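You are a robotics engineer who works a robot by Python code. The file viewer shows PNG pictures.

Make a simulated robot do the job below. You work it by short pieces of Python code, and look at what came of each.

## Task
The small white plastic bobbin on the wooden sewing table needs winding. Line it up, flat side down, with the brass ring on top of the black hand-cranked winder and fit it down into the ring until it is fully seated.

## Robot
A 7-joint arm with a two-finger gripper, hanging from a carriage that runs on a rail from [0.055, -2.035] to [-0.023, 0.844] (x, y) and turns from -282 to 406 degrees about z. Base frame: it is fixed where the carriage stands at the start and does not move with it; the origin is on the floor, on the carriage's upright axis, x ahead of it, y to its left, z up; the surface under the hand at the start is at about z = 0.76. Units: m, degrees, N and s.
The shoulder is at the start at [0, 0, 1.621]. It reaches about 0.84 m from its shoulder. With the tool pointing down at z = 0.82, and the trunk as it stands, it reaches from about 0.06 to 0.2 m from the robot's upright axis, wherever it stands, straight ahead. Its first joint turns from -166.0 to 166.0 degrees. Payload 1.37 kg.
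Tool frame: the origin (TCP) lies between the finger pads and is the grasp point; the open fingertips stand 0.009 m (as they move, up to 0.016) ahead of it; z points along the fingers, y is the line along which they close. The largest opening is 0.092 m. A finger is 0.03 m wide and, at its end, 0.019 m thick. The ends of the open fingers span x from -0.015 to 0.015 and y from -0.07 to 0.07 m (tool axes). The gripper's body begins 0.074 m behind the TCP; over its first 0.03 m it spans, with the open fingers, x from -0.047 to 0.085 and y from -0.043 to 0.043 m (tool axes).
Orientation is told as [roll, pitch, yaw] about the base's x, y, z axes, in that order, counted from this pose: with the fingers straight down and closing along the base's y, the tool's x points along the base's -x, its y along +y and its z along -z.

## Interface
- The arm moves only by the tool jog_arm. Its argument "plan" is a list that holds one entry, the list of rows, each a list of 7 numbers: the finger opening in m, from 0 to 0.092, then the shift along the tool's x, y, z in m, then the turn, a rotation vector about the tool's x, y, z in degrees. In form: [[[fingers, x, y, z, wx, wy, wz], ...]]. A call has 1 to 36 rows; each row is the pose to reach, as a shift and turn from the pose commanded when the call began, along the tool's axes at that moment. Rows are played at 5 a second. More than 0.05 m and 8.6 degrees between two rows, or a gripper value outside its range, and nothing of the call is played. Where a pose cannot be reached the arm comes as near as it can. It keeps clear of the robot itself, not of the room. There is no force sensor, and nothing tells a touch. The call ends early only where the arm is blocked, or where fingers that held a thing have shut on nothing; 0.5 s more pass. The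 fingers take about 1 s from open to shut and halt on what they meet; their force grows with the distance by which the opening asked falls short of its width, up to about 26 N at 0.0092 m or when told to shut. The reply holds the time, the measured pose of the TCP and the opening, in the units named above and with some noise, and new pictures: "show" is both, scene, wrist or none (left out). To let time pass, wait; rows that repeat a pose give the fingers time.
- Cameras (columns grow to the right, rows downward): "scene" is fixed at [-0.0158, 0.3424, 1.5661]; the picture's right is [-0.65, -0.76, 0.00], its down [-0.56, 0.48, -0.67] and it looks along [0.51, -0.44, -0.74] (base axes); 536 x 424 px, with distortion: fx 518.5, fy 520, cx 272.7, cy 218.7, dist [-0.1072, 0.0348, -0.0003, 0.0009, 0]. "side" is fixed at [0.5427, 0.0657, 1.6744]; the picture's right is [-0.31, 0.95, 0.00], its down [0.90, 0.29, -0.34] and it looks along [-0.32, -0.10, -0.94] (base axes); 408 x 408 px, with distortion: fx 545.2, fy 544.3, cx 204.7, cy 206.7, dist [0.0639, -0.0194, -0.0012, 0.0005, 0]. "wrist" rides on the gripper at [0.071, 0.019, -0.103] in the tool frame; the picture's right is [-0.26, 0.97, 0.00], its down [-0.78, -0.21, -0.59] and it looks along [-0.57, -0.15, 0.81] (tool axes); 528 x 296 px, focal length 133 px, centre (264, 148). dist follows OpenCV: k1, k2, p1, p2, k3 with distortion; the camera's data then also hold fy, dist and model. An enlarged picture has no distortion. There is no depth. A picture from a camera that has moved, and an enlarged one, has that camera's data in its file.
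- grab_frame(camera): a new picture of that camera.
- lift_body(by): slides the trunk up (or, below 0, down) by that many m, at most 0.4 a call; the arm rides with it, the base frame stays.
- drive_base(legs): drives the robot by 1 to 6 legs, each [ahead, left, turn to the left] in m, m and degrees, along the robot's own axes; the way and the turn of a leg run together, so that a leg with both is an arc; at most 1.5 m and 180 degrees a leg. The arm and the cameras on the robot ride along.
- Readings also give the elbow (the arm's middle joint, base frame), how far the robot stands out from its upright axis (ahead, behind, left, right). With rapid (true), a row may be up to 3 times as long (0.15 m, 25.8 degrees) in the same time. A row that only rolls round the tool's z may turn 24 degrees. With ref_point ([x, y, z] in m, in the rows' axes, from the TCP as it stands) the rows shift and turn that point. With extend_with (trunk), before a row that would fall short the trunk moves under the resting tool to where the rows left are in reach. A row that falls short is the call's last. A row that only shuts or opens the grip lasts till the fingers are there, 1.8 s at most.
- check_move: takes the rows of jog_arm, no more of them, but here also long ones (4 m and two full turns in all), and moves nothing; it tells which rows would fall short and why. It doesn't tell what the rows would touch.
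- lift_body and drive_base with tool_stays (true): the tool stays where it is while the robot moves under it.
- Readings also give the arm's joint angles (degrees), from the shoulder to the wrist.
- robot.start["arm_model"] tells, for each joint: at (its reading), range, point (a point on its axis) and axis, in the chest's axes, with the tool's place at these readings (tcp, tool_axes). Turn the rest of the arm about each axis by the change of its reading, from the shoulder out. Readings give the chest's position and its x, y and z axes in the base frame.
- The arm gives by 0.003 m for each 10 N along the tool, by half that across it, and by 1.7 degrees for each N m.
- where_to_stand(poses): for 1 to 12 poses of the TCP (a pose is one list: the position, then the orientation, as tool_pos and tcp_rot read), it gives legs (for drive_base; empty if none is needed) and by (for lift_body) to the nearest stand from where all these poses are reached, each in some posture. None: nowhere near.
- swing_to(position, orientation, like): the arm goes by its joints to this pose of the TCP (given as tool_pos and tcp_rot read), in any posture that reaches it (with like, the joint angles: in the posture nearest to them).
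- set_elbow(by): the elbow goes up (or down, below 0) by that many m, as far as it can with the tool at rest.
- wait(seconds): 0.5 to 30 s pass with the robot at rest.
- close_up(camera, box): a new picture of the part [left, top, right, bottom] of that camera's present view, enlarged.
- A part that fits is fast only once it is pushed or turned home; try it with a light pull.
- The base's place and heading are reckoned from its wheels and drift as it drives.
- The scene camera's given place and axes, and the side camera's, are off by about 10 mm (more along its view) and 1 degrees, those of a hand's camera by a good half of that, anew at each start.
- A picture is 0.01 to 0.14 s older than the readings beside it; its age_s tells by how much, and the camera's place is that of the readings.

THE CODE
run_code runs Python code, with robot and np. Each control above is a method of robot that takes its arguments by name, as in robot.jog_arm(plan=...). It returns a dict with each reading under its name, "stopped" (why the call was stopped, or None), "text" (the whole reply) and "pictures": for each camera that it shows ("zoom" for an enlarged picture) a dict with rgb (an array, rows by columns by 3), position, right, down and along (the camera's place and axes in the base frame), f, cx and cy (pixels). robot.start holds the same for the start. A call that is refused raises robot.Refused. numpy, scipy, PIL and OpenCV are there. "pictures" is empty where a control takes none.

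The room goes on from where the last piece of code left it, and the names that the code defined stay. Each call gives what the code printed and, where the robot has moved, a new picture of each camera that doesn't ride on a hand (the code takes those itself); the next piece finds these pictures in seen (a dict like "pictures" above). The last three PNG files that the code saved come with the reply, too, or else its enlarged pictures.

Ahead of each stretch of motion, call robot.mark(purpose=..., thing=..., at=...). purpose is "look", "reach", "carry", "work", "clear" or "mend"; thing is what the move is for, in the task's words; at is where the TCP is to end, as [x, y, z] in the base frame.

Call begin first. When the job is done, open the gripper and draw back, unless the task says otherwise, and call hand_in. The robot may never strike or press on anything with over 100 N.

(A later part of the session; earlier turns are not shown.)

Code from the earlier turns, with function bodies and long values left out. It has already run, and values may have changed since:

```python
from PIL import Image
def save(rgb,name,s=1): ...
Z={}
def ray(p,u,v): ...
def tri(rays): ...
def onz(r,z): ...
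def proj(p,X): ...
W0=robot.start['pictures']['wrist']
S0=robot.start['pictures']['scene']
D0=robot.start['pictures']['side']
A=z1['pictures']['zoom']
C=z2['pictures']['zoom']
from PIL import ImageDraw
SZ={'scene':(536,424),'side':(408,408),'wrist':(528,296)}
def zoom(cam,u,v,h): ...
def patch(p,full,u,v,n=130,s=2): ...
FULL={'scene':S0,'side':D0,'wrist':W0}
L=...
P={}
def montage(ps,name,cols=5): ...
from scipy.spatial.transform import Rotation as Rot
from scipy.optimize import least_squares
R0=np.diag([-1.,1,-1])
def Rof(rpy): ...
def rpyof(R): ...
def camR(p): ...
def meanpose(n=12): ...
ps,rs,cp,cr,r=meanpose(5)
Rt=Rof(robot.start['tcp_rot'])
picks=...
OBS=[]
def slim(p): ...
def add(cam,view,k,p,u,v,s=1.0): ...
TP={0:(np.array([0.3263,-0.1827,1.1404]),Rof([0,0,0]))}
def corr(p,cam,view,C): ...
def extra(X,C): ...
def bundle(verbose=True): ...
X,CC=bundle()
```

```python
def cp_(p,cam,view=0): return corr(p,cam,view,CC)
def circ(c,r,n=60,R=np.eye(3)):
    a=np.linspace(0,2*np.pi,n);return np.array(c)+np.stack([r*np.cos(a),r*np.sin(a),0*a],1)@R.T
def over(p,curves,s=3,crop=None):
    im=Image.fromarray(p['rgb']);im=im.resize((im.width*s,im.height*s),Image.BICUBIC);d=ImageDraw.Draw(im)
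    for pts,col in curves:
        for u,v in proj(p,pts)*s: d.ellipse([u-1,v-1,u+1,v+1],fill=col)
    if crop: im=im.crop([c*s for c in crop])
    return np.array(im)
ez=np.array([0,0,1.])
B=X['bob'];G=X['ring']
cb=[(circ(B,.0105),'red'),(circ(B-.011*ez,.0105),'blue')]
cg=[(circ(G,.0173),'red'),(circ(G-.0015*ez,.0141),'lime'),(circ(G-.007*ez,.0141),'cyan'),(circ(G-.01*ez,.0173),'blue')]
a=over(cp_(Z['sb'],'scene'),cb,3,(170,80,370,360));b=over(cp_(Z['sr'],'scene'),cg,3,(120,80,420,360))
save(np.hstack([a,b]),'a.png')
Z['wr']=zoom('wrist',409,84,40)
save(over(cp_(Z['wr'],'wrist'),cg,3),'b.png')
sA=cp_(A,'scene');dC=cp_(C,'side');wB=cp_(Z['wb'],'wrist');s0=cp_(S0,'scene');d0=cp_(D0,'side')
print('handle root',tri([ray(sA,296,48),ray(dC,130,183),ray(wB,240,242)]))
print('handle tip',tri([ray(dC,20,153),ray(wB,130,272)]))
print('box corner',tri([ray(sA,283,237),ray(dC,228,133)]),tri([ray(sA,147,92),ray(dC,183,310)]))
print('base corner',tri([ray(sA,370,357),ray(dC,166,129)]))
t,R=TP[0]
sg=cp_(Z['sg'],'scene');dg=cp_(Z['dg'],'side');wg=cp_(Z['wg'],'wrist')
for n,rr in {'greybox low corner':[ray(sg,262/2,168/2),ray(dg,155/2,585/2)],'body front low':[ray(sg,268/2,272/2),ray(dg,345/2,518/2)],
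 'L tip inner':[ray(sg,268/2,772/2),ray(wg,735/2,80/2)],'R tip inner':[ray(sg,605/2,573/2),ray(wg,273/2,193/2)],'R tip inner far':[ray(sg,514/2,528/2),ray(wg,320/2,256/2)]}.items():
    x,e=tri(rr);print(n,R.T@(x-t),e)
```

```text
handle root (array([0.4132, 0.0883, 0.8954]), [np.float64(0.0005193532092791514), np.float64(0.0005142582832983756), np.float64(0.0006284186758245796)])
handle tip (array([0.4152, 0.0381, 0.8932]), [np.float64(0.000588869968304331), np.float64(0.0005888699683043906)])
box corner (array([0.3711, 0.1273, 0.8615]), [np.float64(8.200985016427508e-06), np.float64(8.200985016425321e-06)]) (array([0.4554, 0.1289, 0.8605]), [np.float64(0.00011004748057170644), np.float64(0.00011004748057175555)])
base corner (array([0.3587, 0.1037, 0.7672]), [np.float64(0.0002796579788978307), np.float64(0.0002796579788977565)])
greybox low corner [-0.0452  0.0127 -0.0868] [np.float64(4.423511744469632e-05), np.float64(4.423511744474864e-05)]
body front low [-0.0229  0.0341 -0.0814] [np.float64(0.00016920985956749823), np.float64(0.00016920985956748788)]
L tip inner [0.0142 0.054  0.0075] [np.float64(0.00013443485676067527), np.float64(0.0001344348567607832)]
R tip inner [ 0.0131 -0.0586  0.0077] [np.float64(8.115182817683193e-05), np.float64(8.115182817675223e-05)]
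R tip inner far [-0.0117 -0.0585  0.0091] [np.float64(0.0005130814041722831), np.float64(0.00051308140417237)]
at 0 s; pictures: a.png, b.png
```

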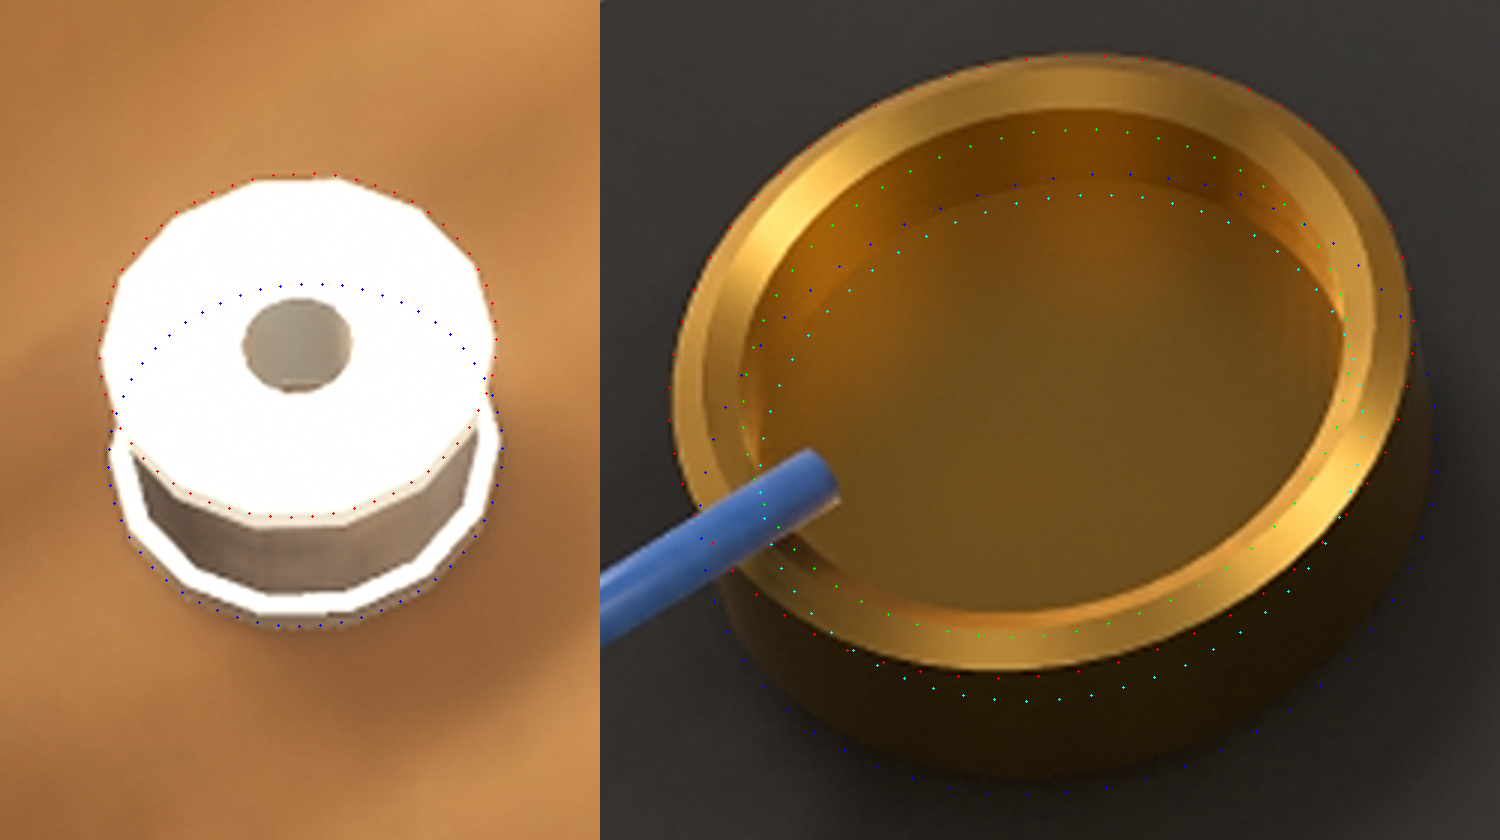

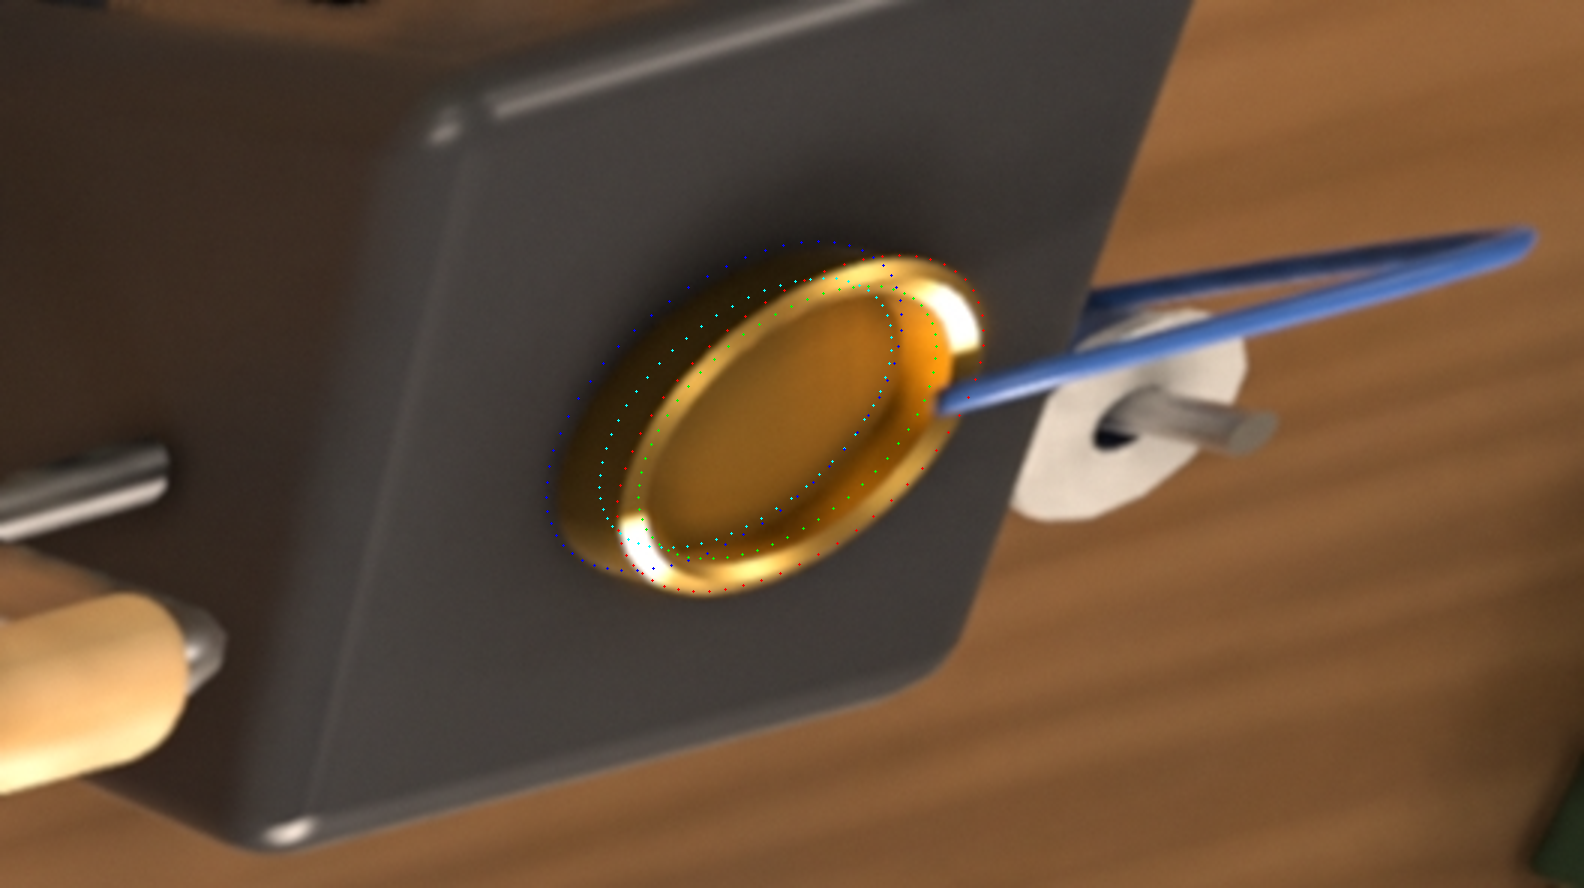

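```python
print('thread apex',tri([ray(cp_(Z['wr'],'wrist'),1530/3,240/3),ray(d0,353,346),ray(s0,137,319)]))
AM=robot.start['arm_model']
def fk(q,chest):
    R=np.eye(3);t=np.zeros(3);pts=[]
    for i in range(7):
        p=np.array(AM['point'][i]);Ri=Rot.from_rotvec(np.radians(q[i]-AM['at'][i])*np.array(AM['axis'][i])/np.linalg.norm(AM['axis'][i])).as_matrix()
        pts.append(R@p+t+chest)
        t=t+R@(p-Ri@p);R=R@Ri
    return R@np.array(AM['tcp'])+t+chest,R@np.array(AM['tool_axes']).T,np.array(pts)
print(Rof([0,-17,0]))
g=[0.382,0.0685,0.782,0,-17,0]
for yaw in(0,-60,-90,90):
    print(yaw,robot.where_to_stand(poses=[g,[0.35,0.0685,0.93,0,-17,0],[0.412,0.165,0.93,0,-17,yaw],[0.412,0.165,0.89,0,-17,yaw]])['text'])
def ik(p,R,chest,q0):
    def f(q):
        a,b,_=fk(q,chest);return np.r_[(a-p)*1000,np.degrees(Rot.from_matrix(b@R.T).as_rotvec())*3,(q-q0)*0.01]
    s=least_squares(f,q0,bounds=np.array(AM['range']).T);return s.x,np.abs(s.fun[:6]).max()
for dz in(-0.2,-0.25):
    ch=np.array([0,0,1.621+dz]);q0=np.array(AM['at'])
    print(dz,ik(g[:3],Rof(g[3:]),ch,q0))
    for yaw in(-70,90): print(yaw,ik([0.412,0.165,0.89],Rof([0,-17,yaw]),ch,q0))
# gripper body outline check
def box(x,y,z,t,R,n=25):
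    pts=[]
    for s in np.linspace(0,1,n):
        for a in(0,1):
            for b in(0,1):
                pts+=[(x[0]+s*(x[1]-x[0]),y[a],z[b]),(x[a],y[0]+s*(y[1]-y[0]),z[b]),(x[a],y[b],z[0]+s*(z[1]-z[0]))]
    return np.array(pts)@R.T+t
t,R=TP[0]
cv=[(box((-.025,.025),(-.037,.037),(-.13,-.08),t,R),'red'),(box((-.047,-.025),(-.0145,.0145),(-.13,-.087),t,R),'blue'),(circ(t+.15*ez,.035),'lime'),(circ(t+.17*ez,.035),'lime')]
save(np.hstack([over(sg,cv,2)[:816],over(dg,cv,2)]),'a.png')
```

```text
thread apex (array([0.409 , 0.2319, 0.8806]), [np.float64(0.001394540312212849), np.float64(0.004648563901565738), np.float64(0.004531070556189559)])
[[-0.9563  0.      0.2924]
 [ 0.      1.      0.    ]
 [-0.2924  0.     -0.9563]]
0 legs: []
by: -0.3
-60 legs: []
by: -0.3
-90 legs: []
by: -0.4
90 legs: []
by: -0.3
-0.2 (array([-22.8332,   1.9593,   1.722 ,  68.0801,  -7.8329, -56.2712,
        26.2996]), np.float64(0.0029714893887193847))
-70 (array([-37.5342,  22.4966,   3.3287,  58.1522, -16.1849, -89.2654,
       108.4939]), np.float64(0.004465290876974018))
90 (array([-21.4987,  13.062 ,   8.9517,  71.3139,  15.8103, -87.0487,
       -68.4484]), np.float64(0.0018102593199340775))
-0.25 (array([-22.8516,  -3.4925,   6.4573,  79.3544,  -7.0924, -66.7424,
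        24.762 ]), np.float64(0.0025906289350535175))
-70 (array([-37.527 ,  19.5314,   7.8986,  66.3822, -16.3785, -98.7057,
       105.726 ]), np.float64(0.004271097652960696))
90 (array([-21.496 ,  10.5935,  13.5614,  78.4786,  15.8787, -96.0034,
       -65.9119]), np.float64(0.001650193079883067))
at 0 s; pictures: scene, side, a.png
```

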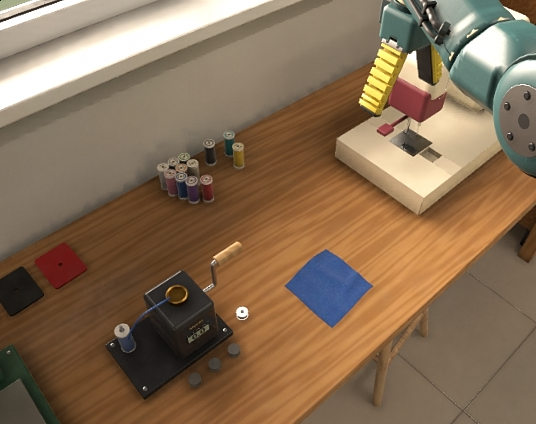

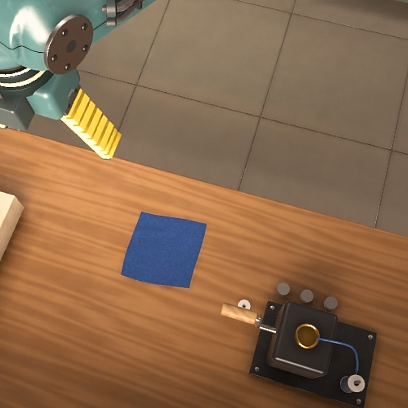

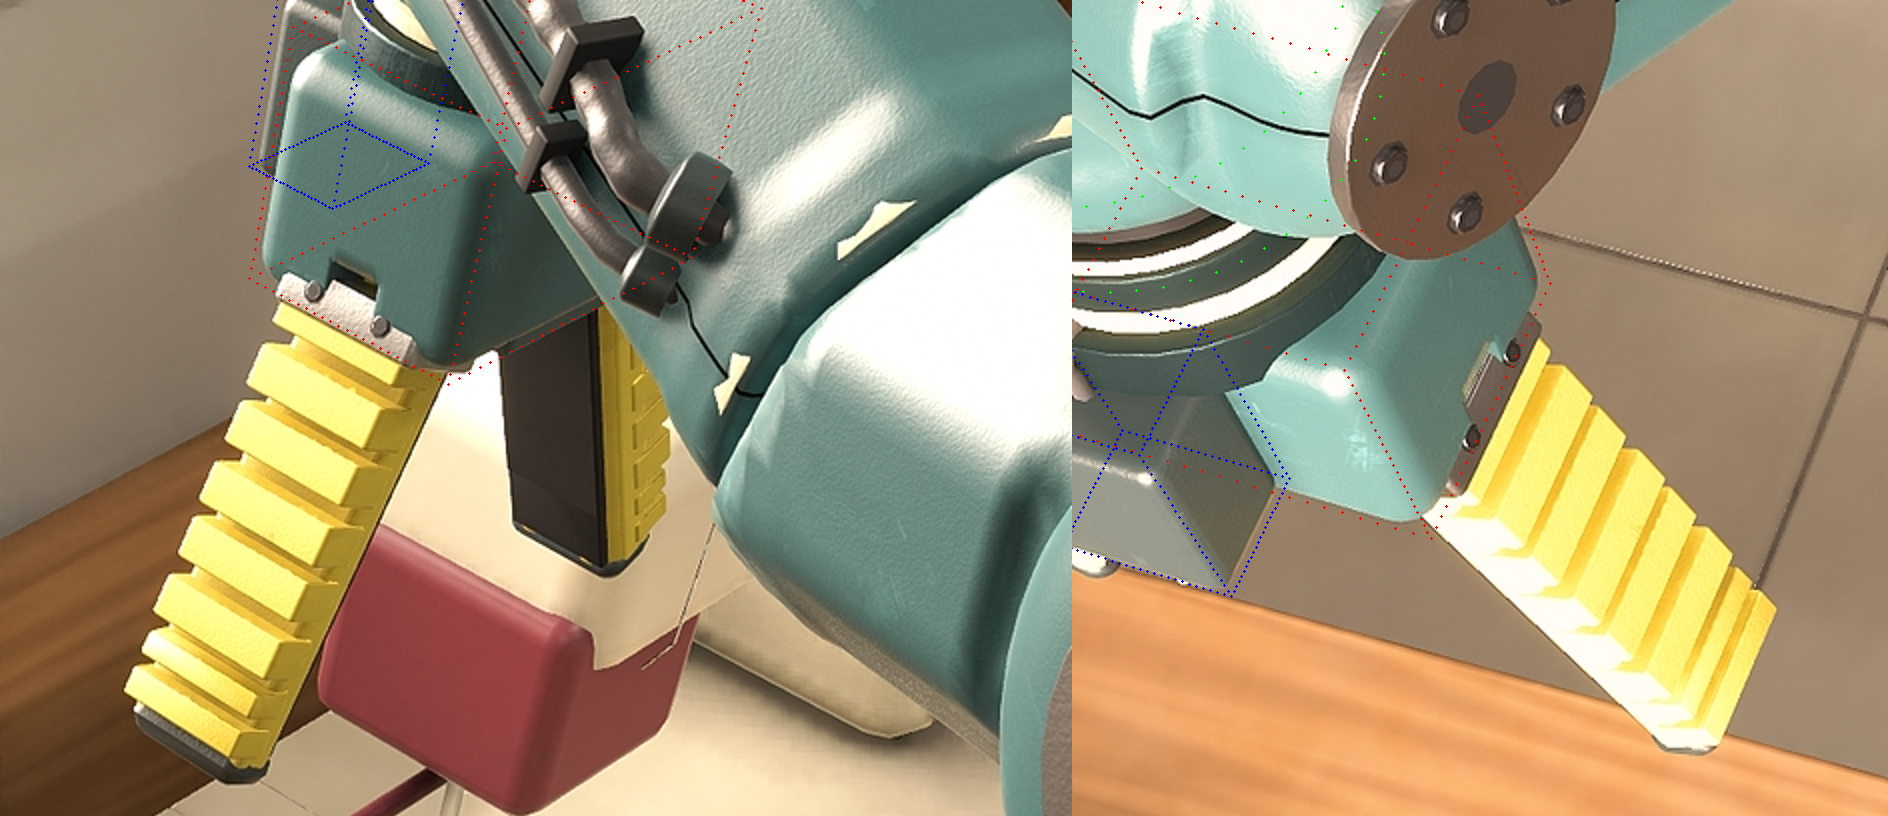

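```python
poses=[[0.362,0.0685,0.780,0,0,90],[0.355,0.0685,0.925,0,0,90],[0.412,0.165,0.95,0,0,90],[0.412,0.165,0.885,0,0,90]]
print(robot.where_to_stand(poses=poses)['text'])
for dz in(-0.18,-0.2,-0.22,-0.25,-0.3):
    ch=np.array([0,0,1.621+dz]);q0=np.array(AM['at'])
    for p in poses:
        q,e=ik(p[:3],Rof(p[3:]),ch,q0);print(dz,q.round(0),round(e,2))
db=cp_(Z['db'],'side')
for uv in((85,331),(620,488),(20,535),(565,698)): print(onz(ray(db,uv[0]/2,uv[1]/2),0.8945))
print('R pad base',TP[0][1].T@(tri([ray(sg,597/2,312/2),ray(wg,283/2,440/2)])[0]-TP[0][0]))
# pad face edge in the plane tool x=0.015
for uv in((273,196),(290,520),(731,92),(658,472)):
    o,d=ray(wg,uv[0]/2,uv[1]/2);o=R.T@(o-t);d=R.T@d;print(o+d*(0.0145-o[0])/d[0])
```

```text
legs: []
by: -0.3
-0.18 [-20.  14.  -1.  54.   0. -68. -70.] 0.0
-0.18 [-21.  -2.  14.  86.   0. -98. -69.] 0.0
-0.18 [-30.  16.  12.  70.   0. -98. -60.] 0.0
-0.18 [-30.  20.   5.  59.   0. -85. -60.] 0.0
-0.2 [-20.  10.   2.  60.   0. -73. -70.] 0.0
-0.2 [ -21.   -3.   16.   88.    0. -102.  -69.] 0.0
-0.2 [ -30.   15.   14.   72.    0. -101.  -60.] 0.0
-0.2 [-30.  19.   7.  63.   0. -89. -60.] 0.0
-0.22 [-20.   8.   4.  66.   0. -77. -70.] 0.0
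-0.22 [ -21.   -3.   18.   90.    0. -106.  -69.] 0.0
-0.22 [ -30.   15.   15.   74.    0. -105.  -60.] 0.0
-0.22 [-30.  17.   9.  66.   0. -93. -60.] 0.0
-0.25 [-20.   4.   7.  72.   0. -84. -70.] 0.0
-0.25 [ -21.   -3.   21.   93.    0. -111.  -69.] 0.0
-0.25 [ -30.   15.   18.   77.    0. -110.  -60.] 0.0
-0.25 [-30.  16.  12.  71.   0. -98. -60.] 0.0
-0.3 [-20.   1.  12.  81.   0. -93. -70.] 0.0
-0.3 [ -21.  -13.   46.   82.    0. -115.  -69.] 0.0
-0.3 [ -30.   10.   35.   70.    0. -115.  -60.] 0.0
-0.3 [ -30.   15.   17.   76.    0. -107.  -60.] 0.0
[0.4061 0.0402 0.8945]
[0.4049 0.0865 0.8945]
[0.424  0.04   0.8945]
[0.4229 0.087  0.8945]
R pad base [ 0.0096 -0.0332 -0.0602]
[ 0.0145 -0.056   0.0036]
[ 0.0145 -0.0238 -0.0713]
[0.0145 0.0514 0.0021]
[ 0.0145  0.0194 -0.071 ]
at 0 s; pictures: scene, side
```

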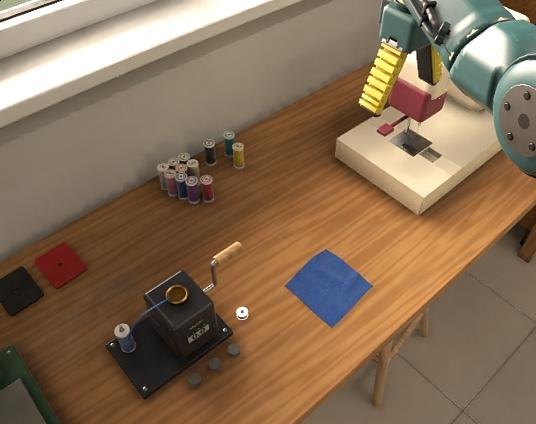

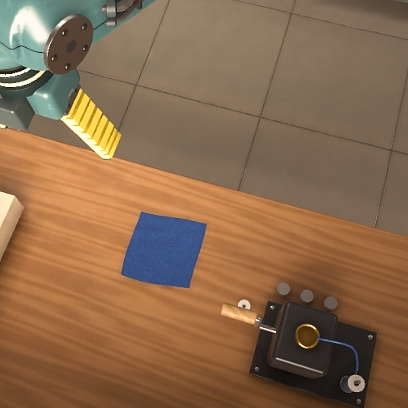

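```python
robot.mark(purpose='reach',thing='white plastic bobbin',at=[0.362,0.0685,0.781])
r=robot.lift_body(by=-0.21);print(r['text']);RD={1:r}
def wristviews(view,names,name='a.png',n=100,s=3,h=None):
    full=robot.grab_frame(camera='wrist')['pictures']['wrist'];FULL['wrist',view]=full
    ps=[]
    for k in names:
        u,v=proj(cp_(full,'wrist',view),X[k])[0]
        if not(3<u<525 and 3<v<293): continue
        q=patch(zoom('wrist',u,v,h or 296/6),full,u,v,n=n,s=s);P['wrist',view,k]=q;ps.append((k,q))
    montage(ps,name);return full
full=wristviews(1,['sc1','sc2','cl1','cl2','cl3','cl4','g1','g3','bob','ring','red','yel'],n=150,s=2)
save(full['rgb'],'b.png',2)
```

```text
time_s: 2.9
tool_pos: [0.3261, -0.1828, 0.9313]
tcp_rot: [0.1, -0.2, 0.0]
grip_width: 0.0916
joint angles: [20.0, -0.1, 16.8, 87.7, 0.0, -104.3, -20.0]
elbow: [0.0742, -0.028, 1.1144]
trunk travel left (down, up): [-0.45, 0.21]
robot x, y, heading: [0.0036, 0.0022, 0.2]
stands out: [0.39, 0.094, 0.129, 0.254]
chest position: [-0.0001, -0.0009, 1.4109]
chest axes: [[1.0, 0.0, 0.0], [0.0, 1.0, 0.0], [0.0, 0.0, 1.0]]
at 3 s; pictures: scene, side, a.png, b.png
```

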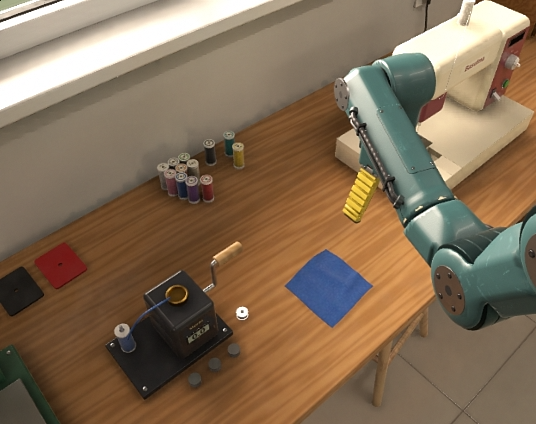

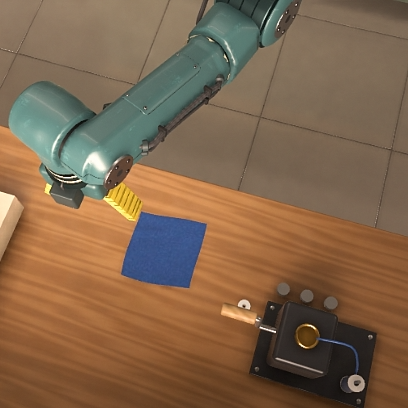

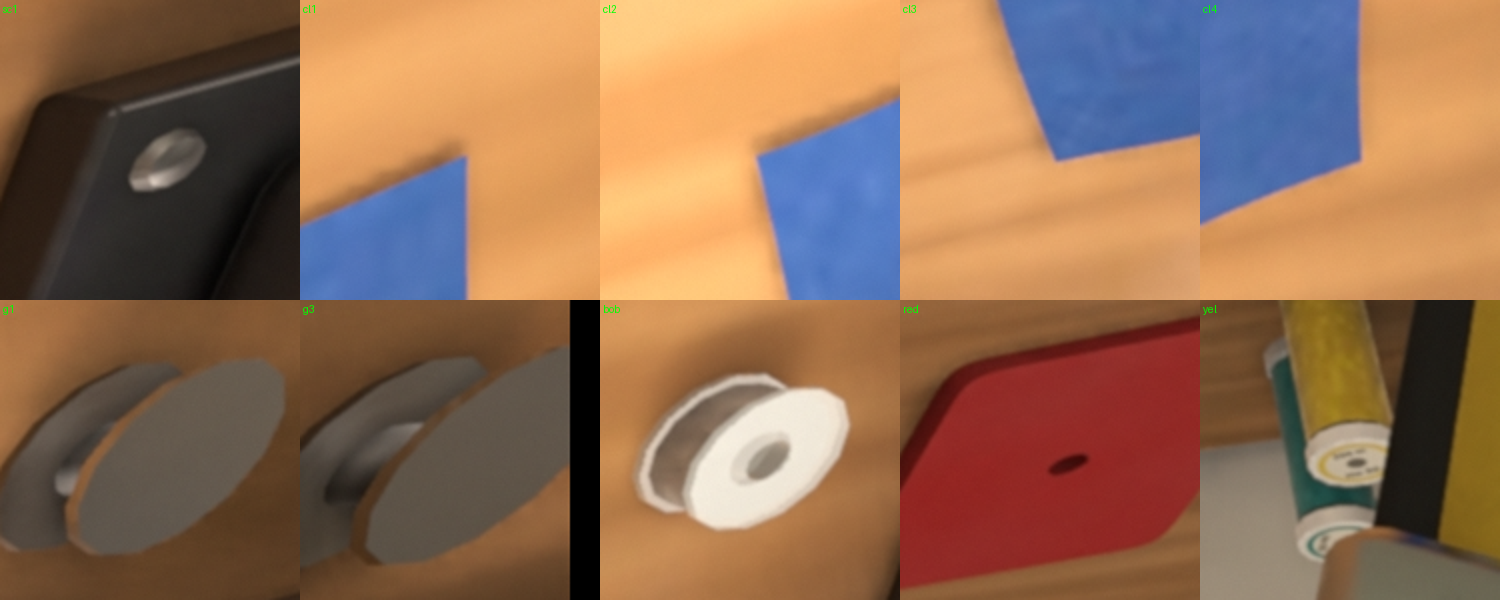

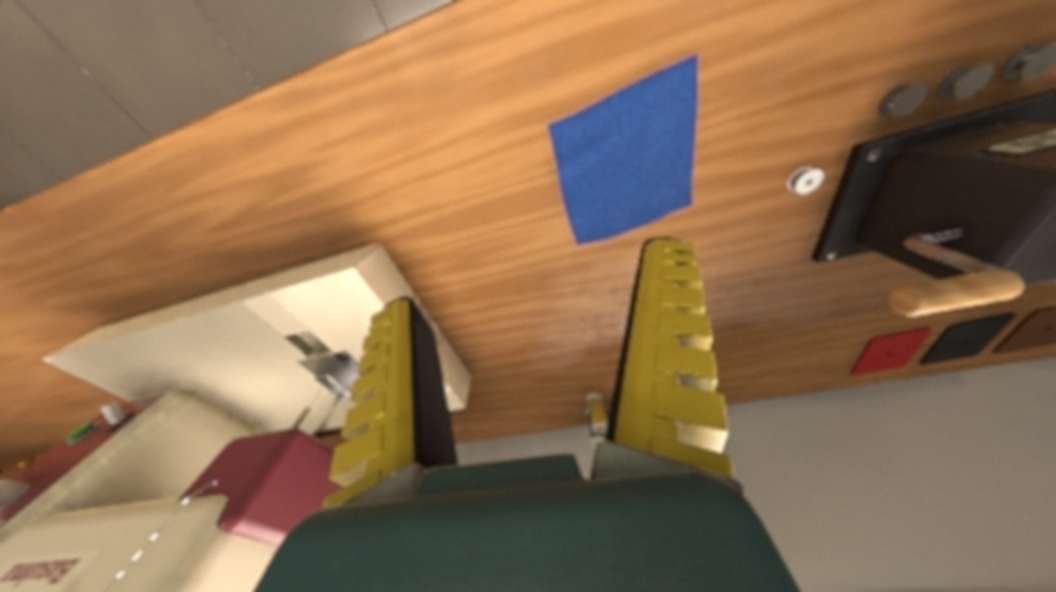

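```python
def addw(view,d,s=2.0):
    for k,(u,v) in d.items(): add('wrist',view,k,P['wrist',view,k],u%300,v%300,s)
addw(1,{'sc1':(175,161),'cl1':(467,155),'cl2':(757,156),'cl3':(1057,161),'cl4':(1361,160),'g1':(181,457),'bob':(769,459),'red':(1068,464),'yel':(1357,463)})
X,CC=bundle()
CMD=[np.array([0.3263,-0.1827,0.9304]),Rof([0,0,0]),0.0916]
def rows_for(path):
    p0,Rc,_=CMD
    return [[float(g),*map(float,Rc.T@(np.array(p)-p0)),*map(float,np.degrees(Rot.from_matrix(Rc.T@R).as_rotvec()))] for p,R,g in path]
def play(path,**kw):
    r=robot.jog_arm(plan=[rows_for(path)],**kw)
    CMD[:]=[np.array(path[-1][0],float),path[-1][1],path[-1][2]]
    print(r['stopped'],r['text']);return r
def ss(s): s=np.clip(s,0,1);return s*s*(3-2*s)
goal=np.array([0.355,0.055,0.805]);n=18
path=[(CMD[0]+(goal-CMD[0])*ss(i/n),Rof([0,0,90*ss(i/(n-3))]),0.0916+(0.058-0.0916)*ss(i/(n-7))) for i in range(1,n+1)]
print(robot.check_move(plan=[rows_for(path)])['text'])
```

```text
cost 9.107621315759168 79
scene [ 4.0852 11.1345 19.2719] [-0.7116 -0.0216 -0.6902]
side [-6.7479  3.0452  6.8814] [ 0.4024 -0.3694  0.0949]
wrist [-1.6542 -4.6959  3.8893] [-0.3135 -0.1272  0.0501]
('v', 0) [0.1219 0.0389 0.2536] [ 0.0437 -0.0444 -0.0103]
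('v', 1) [-0.2512 -0.0721 -0.4133] [-0.0499  0.0332  0.0057]
Tr1 [ 0.3408 -0.1141  1.1434] [0.8697 2.5336 2.8471]
Tr2 [ 0.3121 -0.1137  1.1432] [0.853  2.4505 2.7639]
Ts1 [ 0.3345 -0.1439  1.2241] [0.7838 2.549  2.9733]
Ts2 [ 0.3181 -0.1437  1.2241] [0.7799 2.5431 2.971 ]
blk [0.6815 0.3584 0.7628] [4.353  4.8177 3.3871]
bob [0.3784 0.0669 0.7712] [2.0375 2.9466 3.209 ]
cl1 [ 0.2593 -0.0356  0.7619] [1.7025 2.7264 3.226 ]
cl2 [ 0.2728 -0.1532  0.7618] [1.5436 2.6983 3.2811]
cl3 [ 0.3898 -0.1462  0.7621] [1.5427 2.7694 3.2985]
cl4 [ 0.377  -0.0289  0.7619] [1.6856 2.7855 3.2548]
g1 [0.3312 0.1207 0.7714] [2.2839 3.0402 3.2117]
g3 [0.3293 0.2005 0.7714] [2.7202 3.304  3.2225]
pin [0.444  0.253  0.8396] [3.0276 3.5968 3.0462]
red [0.6834 0.2686 0.7628] [3.9159 4.4934 3.3709]
ring [0.4113 0.1625 0.8791] [2.4006 3.178  2.938 ]
sc1 [0.3675 0.1115 0.7732] [2.2448 3.0401 3.2091]
sc2 [0.3638 0.2711 0.7732] [3.1412 3.6112 3.2251]
sc3 [0.4634 0.2734 0.7732] [3.2675 3.771  3.222 ]
thr [0.411  0.1743 0.8815] [2.4768 3.2222 2.9805]
yel [ 0.6877 -0.1641  0.8147] [2.7668 3.7888 3.4809]
[-0.0715 -0.0337 -0.1769 -0.0291  0.0627  0.0037  0.1714  0.0565  0.1805
  0.0018 -0.1972  0.0279 -0.138  -0.3165 -0.1477  0.3206 -1.2045]
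every row is in reach
at 3 s; pictures: scene, side
```

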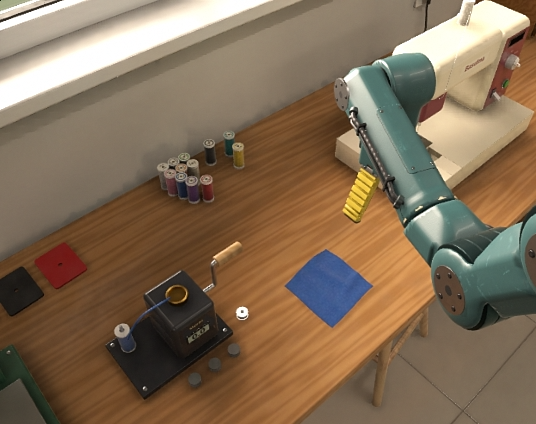

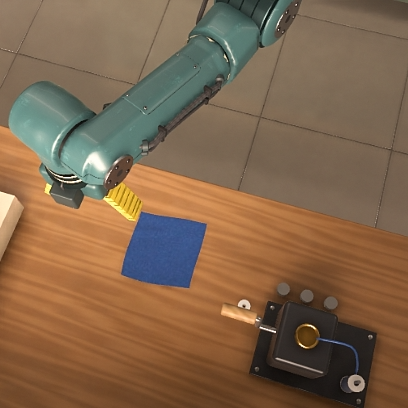

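```python
goal=np.array([0.353,0.055,0.805]);n=19
path=[(CMD[0]+(goal-CMD[0])*ss(i/n),Rof([0,0,90*ss(i/(n-3))]),0.0916+(0.058-0.0916)*ss(i/(n-8))) for i in range(1,n+1)]
r=play(path);RD[2]=r
full=wristviews(2,['sc1','cl1','cl2','cl3','cl4','g1','g3','bob'],n=150,s=2)
save(full['rgb'],'b.png',2)
Z['s2']=zoom('scene',250,265,140);save(Z['s2']['rgb'],'c.png',2)
```

```text
None time_s: 6.9
tool_pos: [0.3532, 0.0544, 0.8036]
tcp_rot: [0.1, 0.0, 89.9]
grip_width: 0.0577
joint angles: [-18.6, 3.2, 7.1, 70.5, 0.0, -80.9, -71.3]
elbow: [0.0683, 0.023, 1.1111]
joints allow a turn about the tool's z of: [240.0, -100.0]
trunk travel left (down, up): [-0.45, 0.21]
robot x, y, heading: [0.0036, 0.0022, 0.2]
stands out: [0.402, 0.094, 0.156, 0.102]
chest position: [0.0005, 0.0004, 1.4111]
chest axes: [[1.0, 0.0, 0.0], [0.0, 1.0, 0.0], [0.0, 0.0, 1.0]]
at 7 s; pictures: scene, side, a.png, b.png, c.png
```

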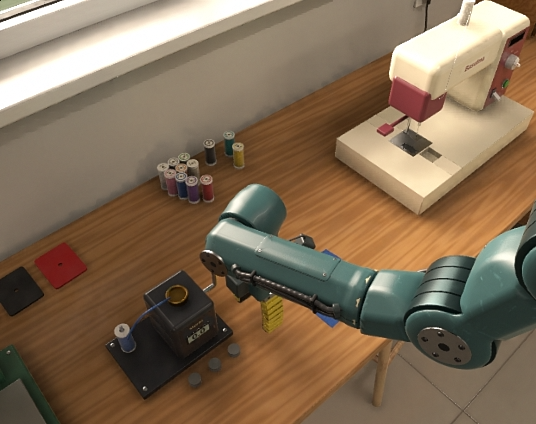

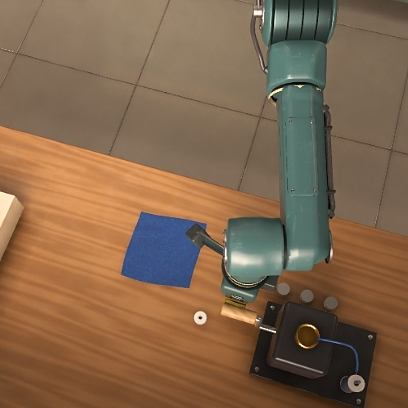

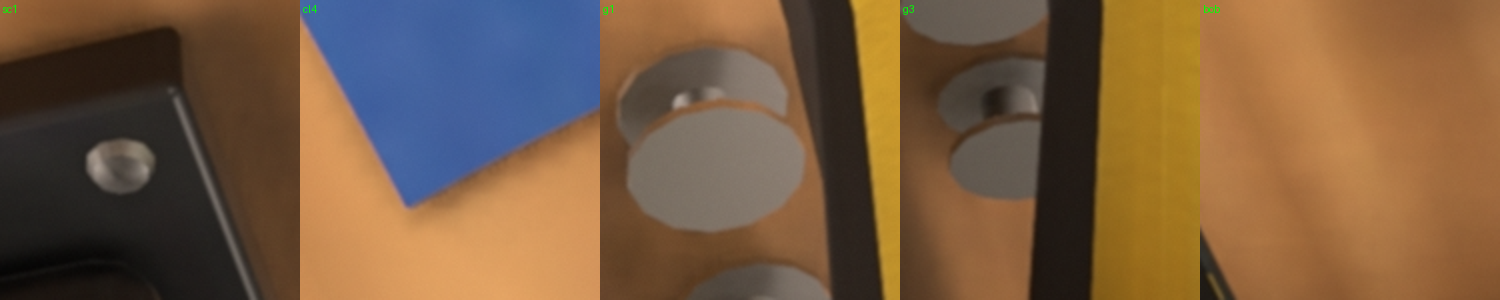

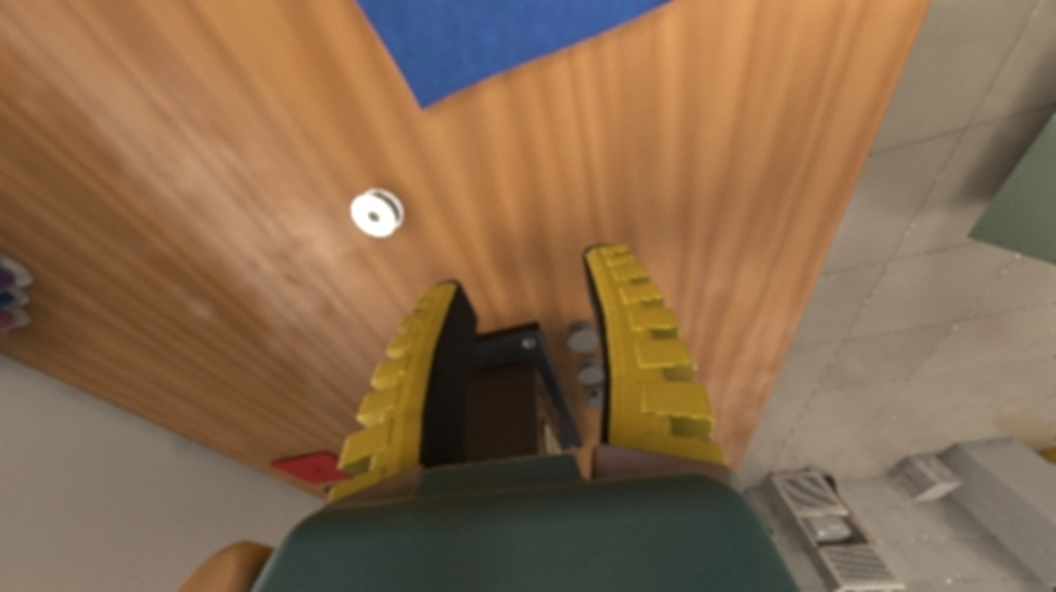

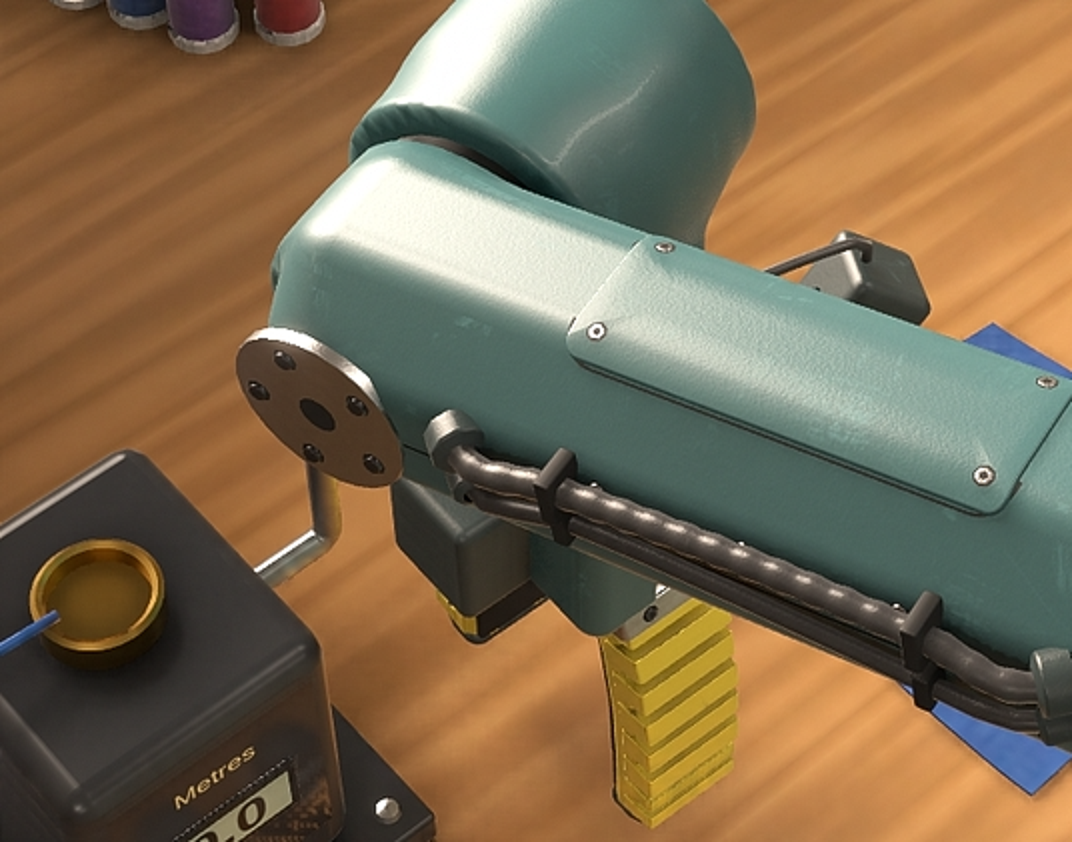

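```python
Z['db2']=zoom('side',200,318,50)
Z['wb2']=zoom('wrist',188,106,50)
import time;time.sleep(1)
Z['db3']=zoom('side',200,318,50)
Z['wf2']=zoom('wrist',262,150,80)
save(np.hstack([Z['db2']['rgb'],Z['db3']['rgb']]),'a.png',2);save(Z['wb2']['rgb'],'b.png',2);save(Z['wf2']['rgb'],'c.png',3)
```

```text
at 7 s; pictures: a.png, b.png, c.png
```

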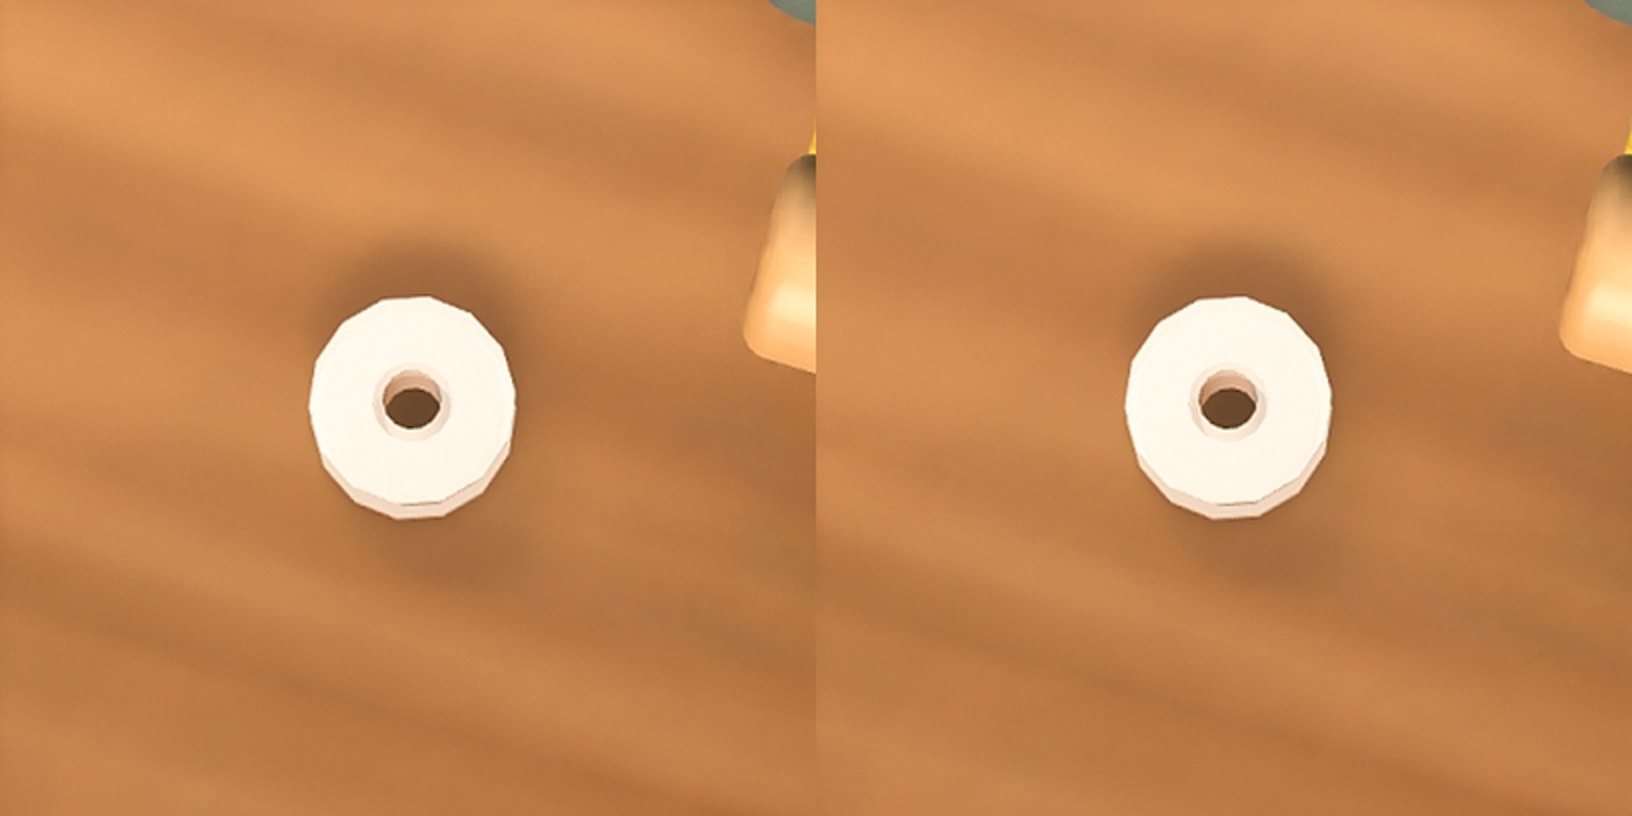

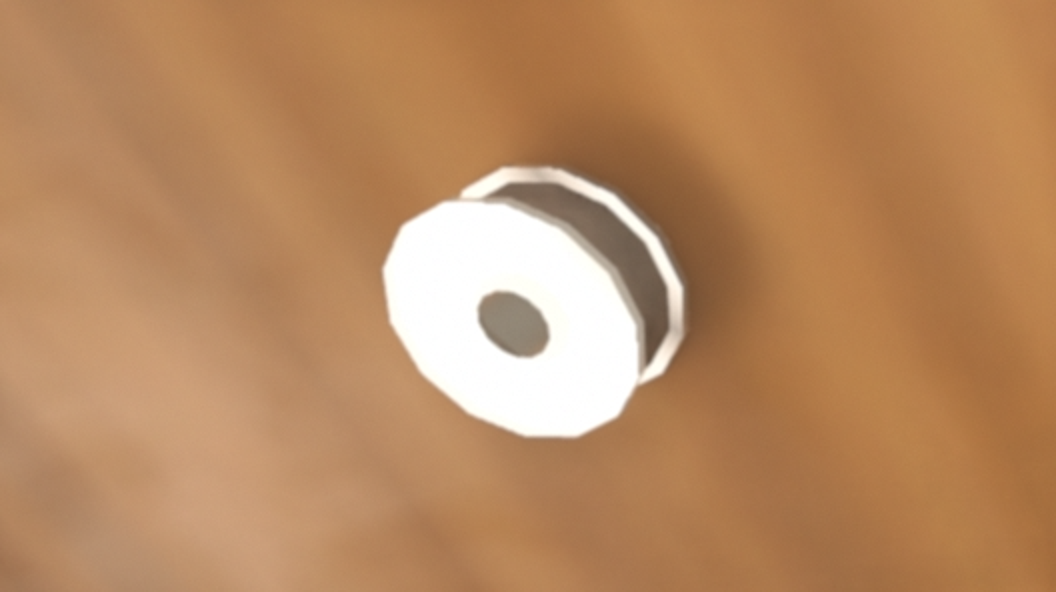

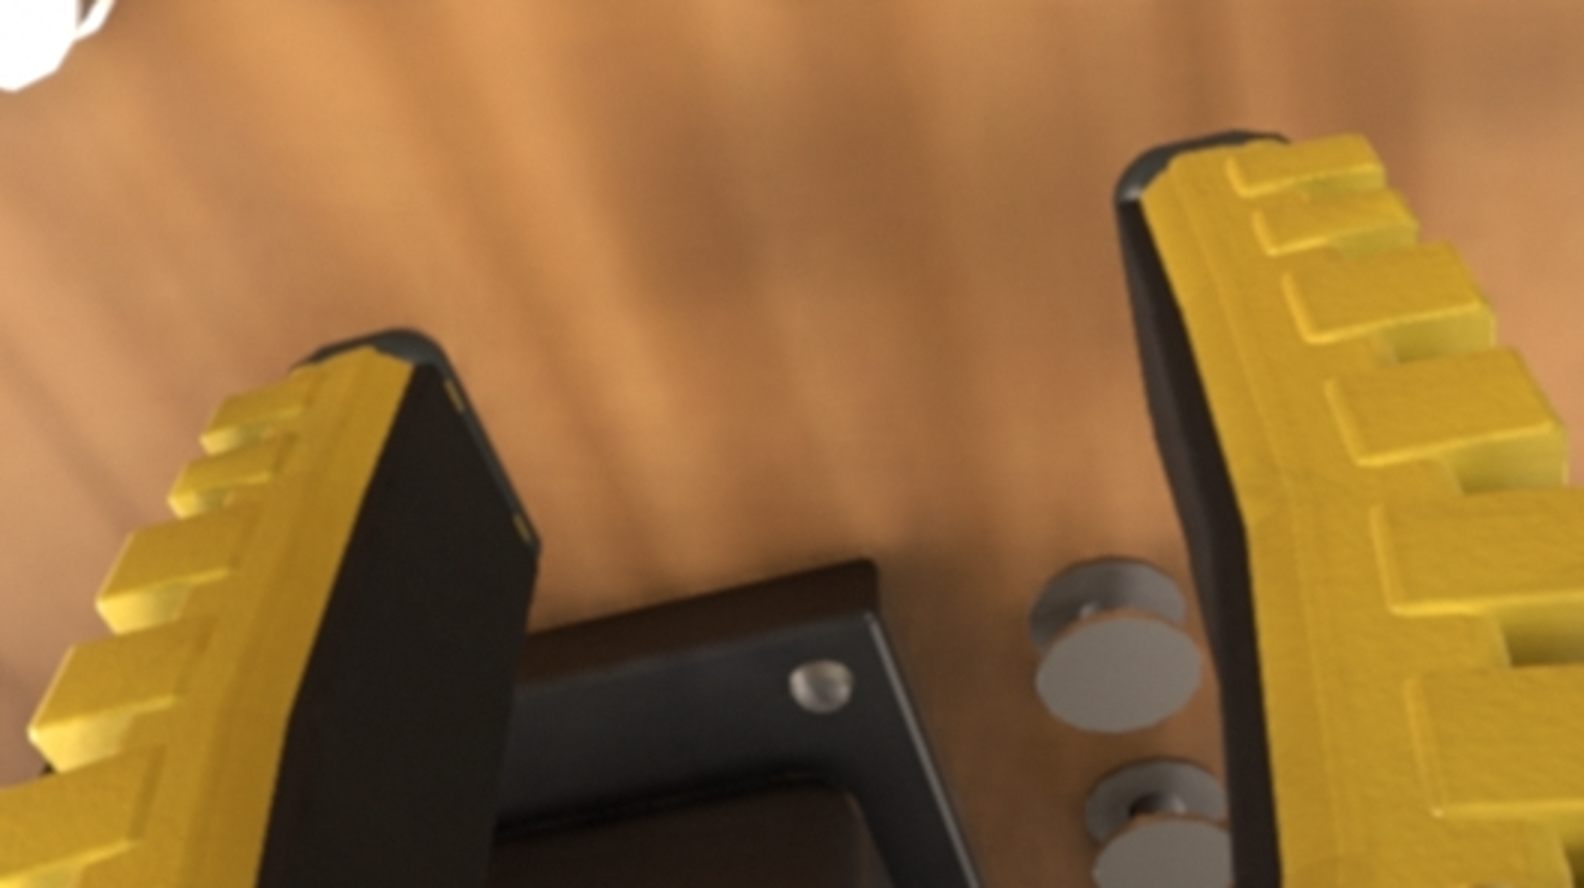

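```python
addw(2,{'sc1':(120,170),'cl4':(408,209),'g1':(716,170)})
add('wrist',2,'bob2',Z['wb2'],514/2,324/2,1);add('side',2,'bob2',Z['db2'],412.5/2,399/2,.7)
_extra=extra
def extra(X,C): return _extra(X,C)+[(X['bob'][2]-X['bob2'][2])/2e-4]
X,CC=bundle()
Z['sf2']=zoom('scene',258,312,60);save(Z['sf2']['rgb'],'a.png',3)
Z['dg2']=zoom('side',245,300,68);save(Z['dg2']['rgb'],'b.png',2)
Z['wg2']=robot.close_up(camera='wrist',box=[150,100,390,250])['pictures']['zoom'];save(Z['wg2']['rgb'],'c.png',3)
```

```text
cost 10.192754517212824 87
scene [ 1.2675 12.3335 18.4763] [-0.6642  0.0144 -0.5548]
side [-4.9313  3.2544  6.3386] [ 0.3119 -0.3375  0.2435]
wrist [ 1.2178 -5.2417  3.547 ] [-0.3951 -0.1985  0.1871]
('v', 0) [ 0.0283 -0.1086  0.2321] [ 0.0388 -0.0404 -0.0022]
('v', 1) [-0.0608 -0.1669 -0.4128] [-0.0635  0.0368  0.0099]
('v', 2) [-0.3587 -0.0857  0.013 ] [ 0.011   0.0186 -0.0183]
Tr1 [ 0.341  -0.1115  1.1436] [0.8171 1.3746 2.8192]
Tr2 [ 0.3123 -0.1112  1.1434] [0.7276 1.2041 2.7358]
Ts1 [ 0.3345 -0.1413  1.2243] [0.7678 1.4707 2.8751]
Ts2 [ 0.3182 -0.1411  1.2243] [0.7547 1.4356 2.8731]
blk [0.6836 0.3602 0.7632] [3.5954 3.361  3.0616]
bob [0.3796 0.0693 0.7714] [1.3666 1.3685 2.9299]
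bob2 [0.4195 0.0067 0.7714] [1.2076 1.48   2.9315]
cl1 [ 0.2603 -0.0328  0.7619] [0.8783 0.9852 2.9518]
cl2 [ 0.2735 -0.1505  0.7619] [0.9693 1.0688 3.0087]
cl3 [ 0.3906 -0.1438  0.7623] [1.0746 1.4254 3.0171]
cl4 [ 0.378  -0.0264  0.7621] [1.0315 1.2875 2.9678]
g1 [0.3326 0.1233 0.7714] [1.5579 1.3139 2.9233]
g3 [0.3309 0.203  0.7714] [1.9971 1.5084 2.9311]
pin [0.4457 0.2553 0.8398] [2.4442 1.95   2.8507]
red [0.6854 0.2703 0.7632] [3.1433 3.2024 3.0375]
ring [0.4126 0.1648 0.8793] [1.8765 1.6088 2.802 ]
sc1 [0.3688 0.1139 0.7733] [1.5583 1.395  2.9227]
sc2 [0.3656 0.2736 0.7733] [2.4423 1.7938 2.9318]
sc3 [0.4653 0.2757 0.7734] [2.607  2.1139 2.9339]
thr [0.4124 0.1766 0.8817] [1.9572 1.6443 2.8476]
yel [ 0.6884 -0.1624  0.8152] [2.2155 3.0823 3.2012]
[-0.0429  0.0189 -0.271  -0.0405 -0.1174 -0.1521  0.0761 -0.0561  0.1861
 -0.0502 -0.2332  0.0069 -0.3412 -0.3386 -0.1666  1.164  -1.2471 -0.1439]
at 7 s; pictures: a.png, b.png, c.png
```

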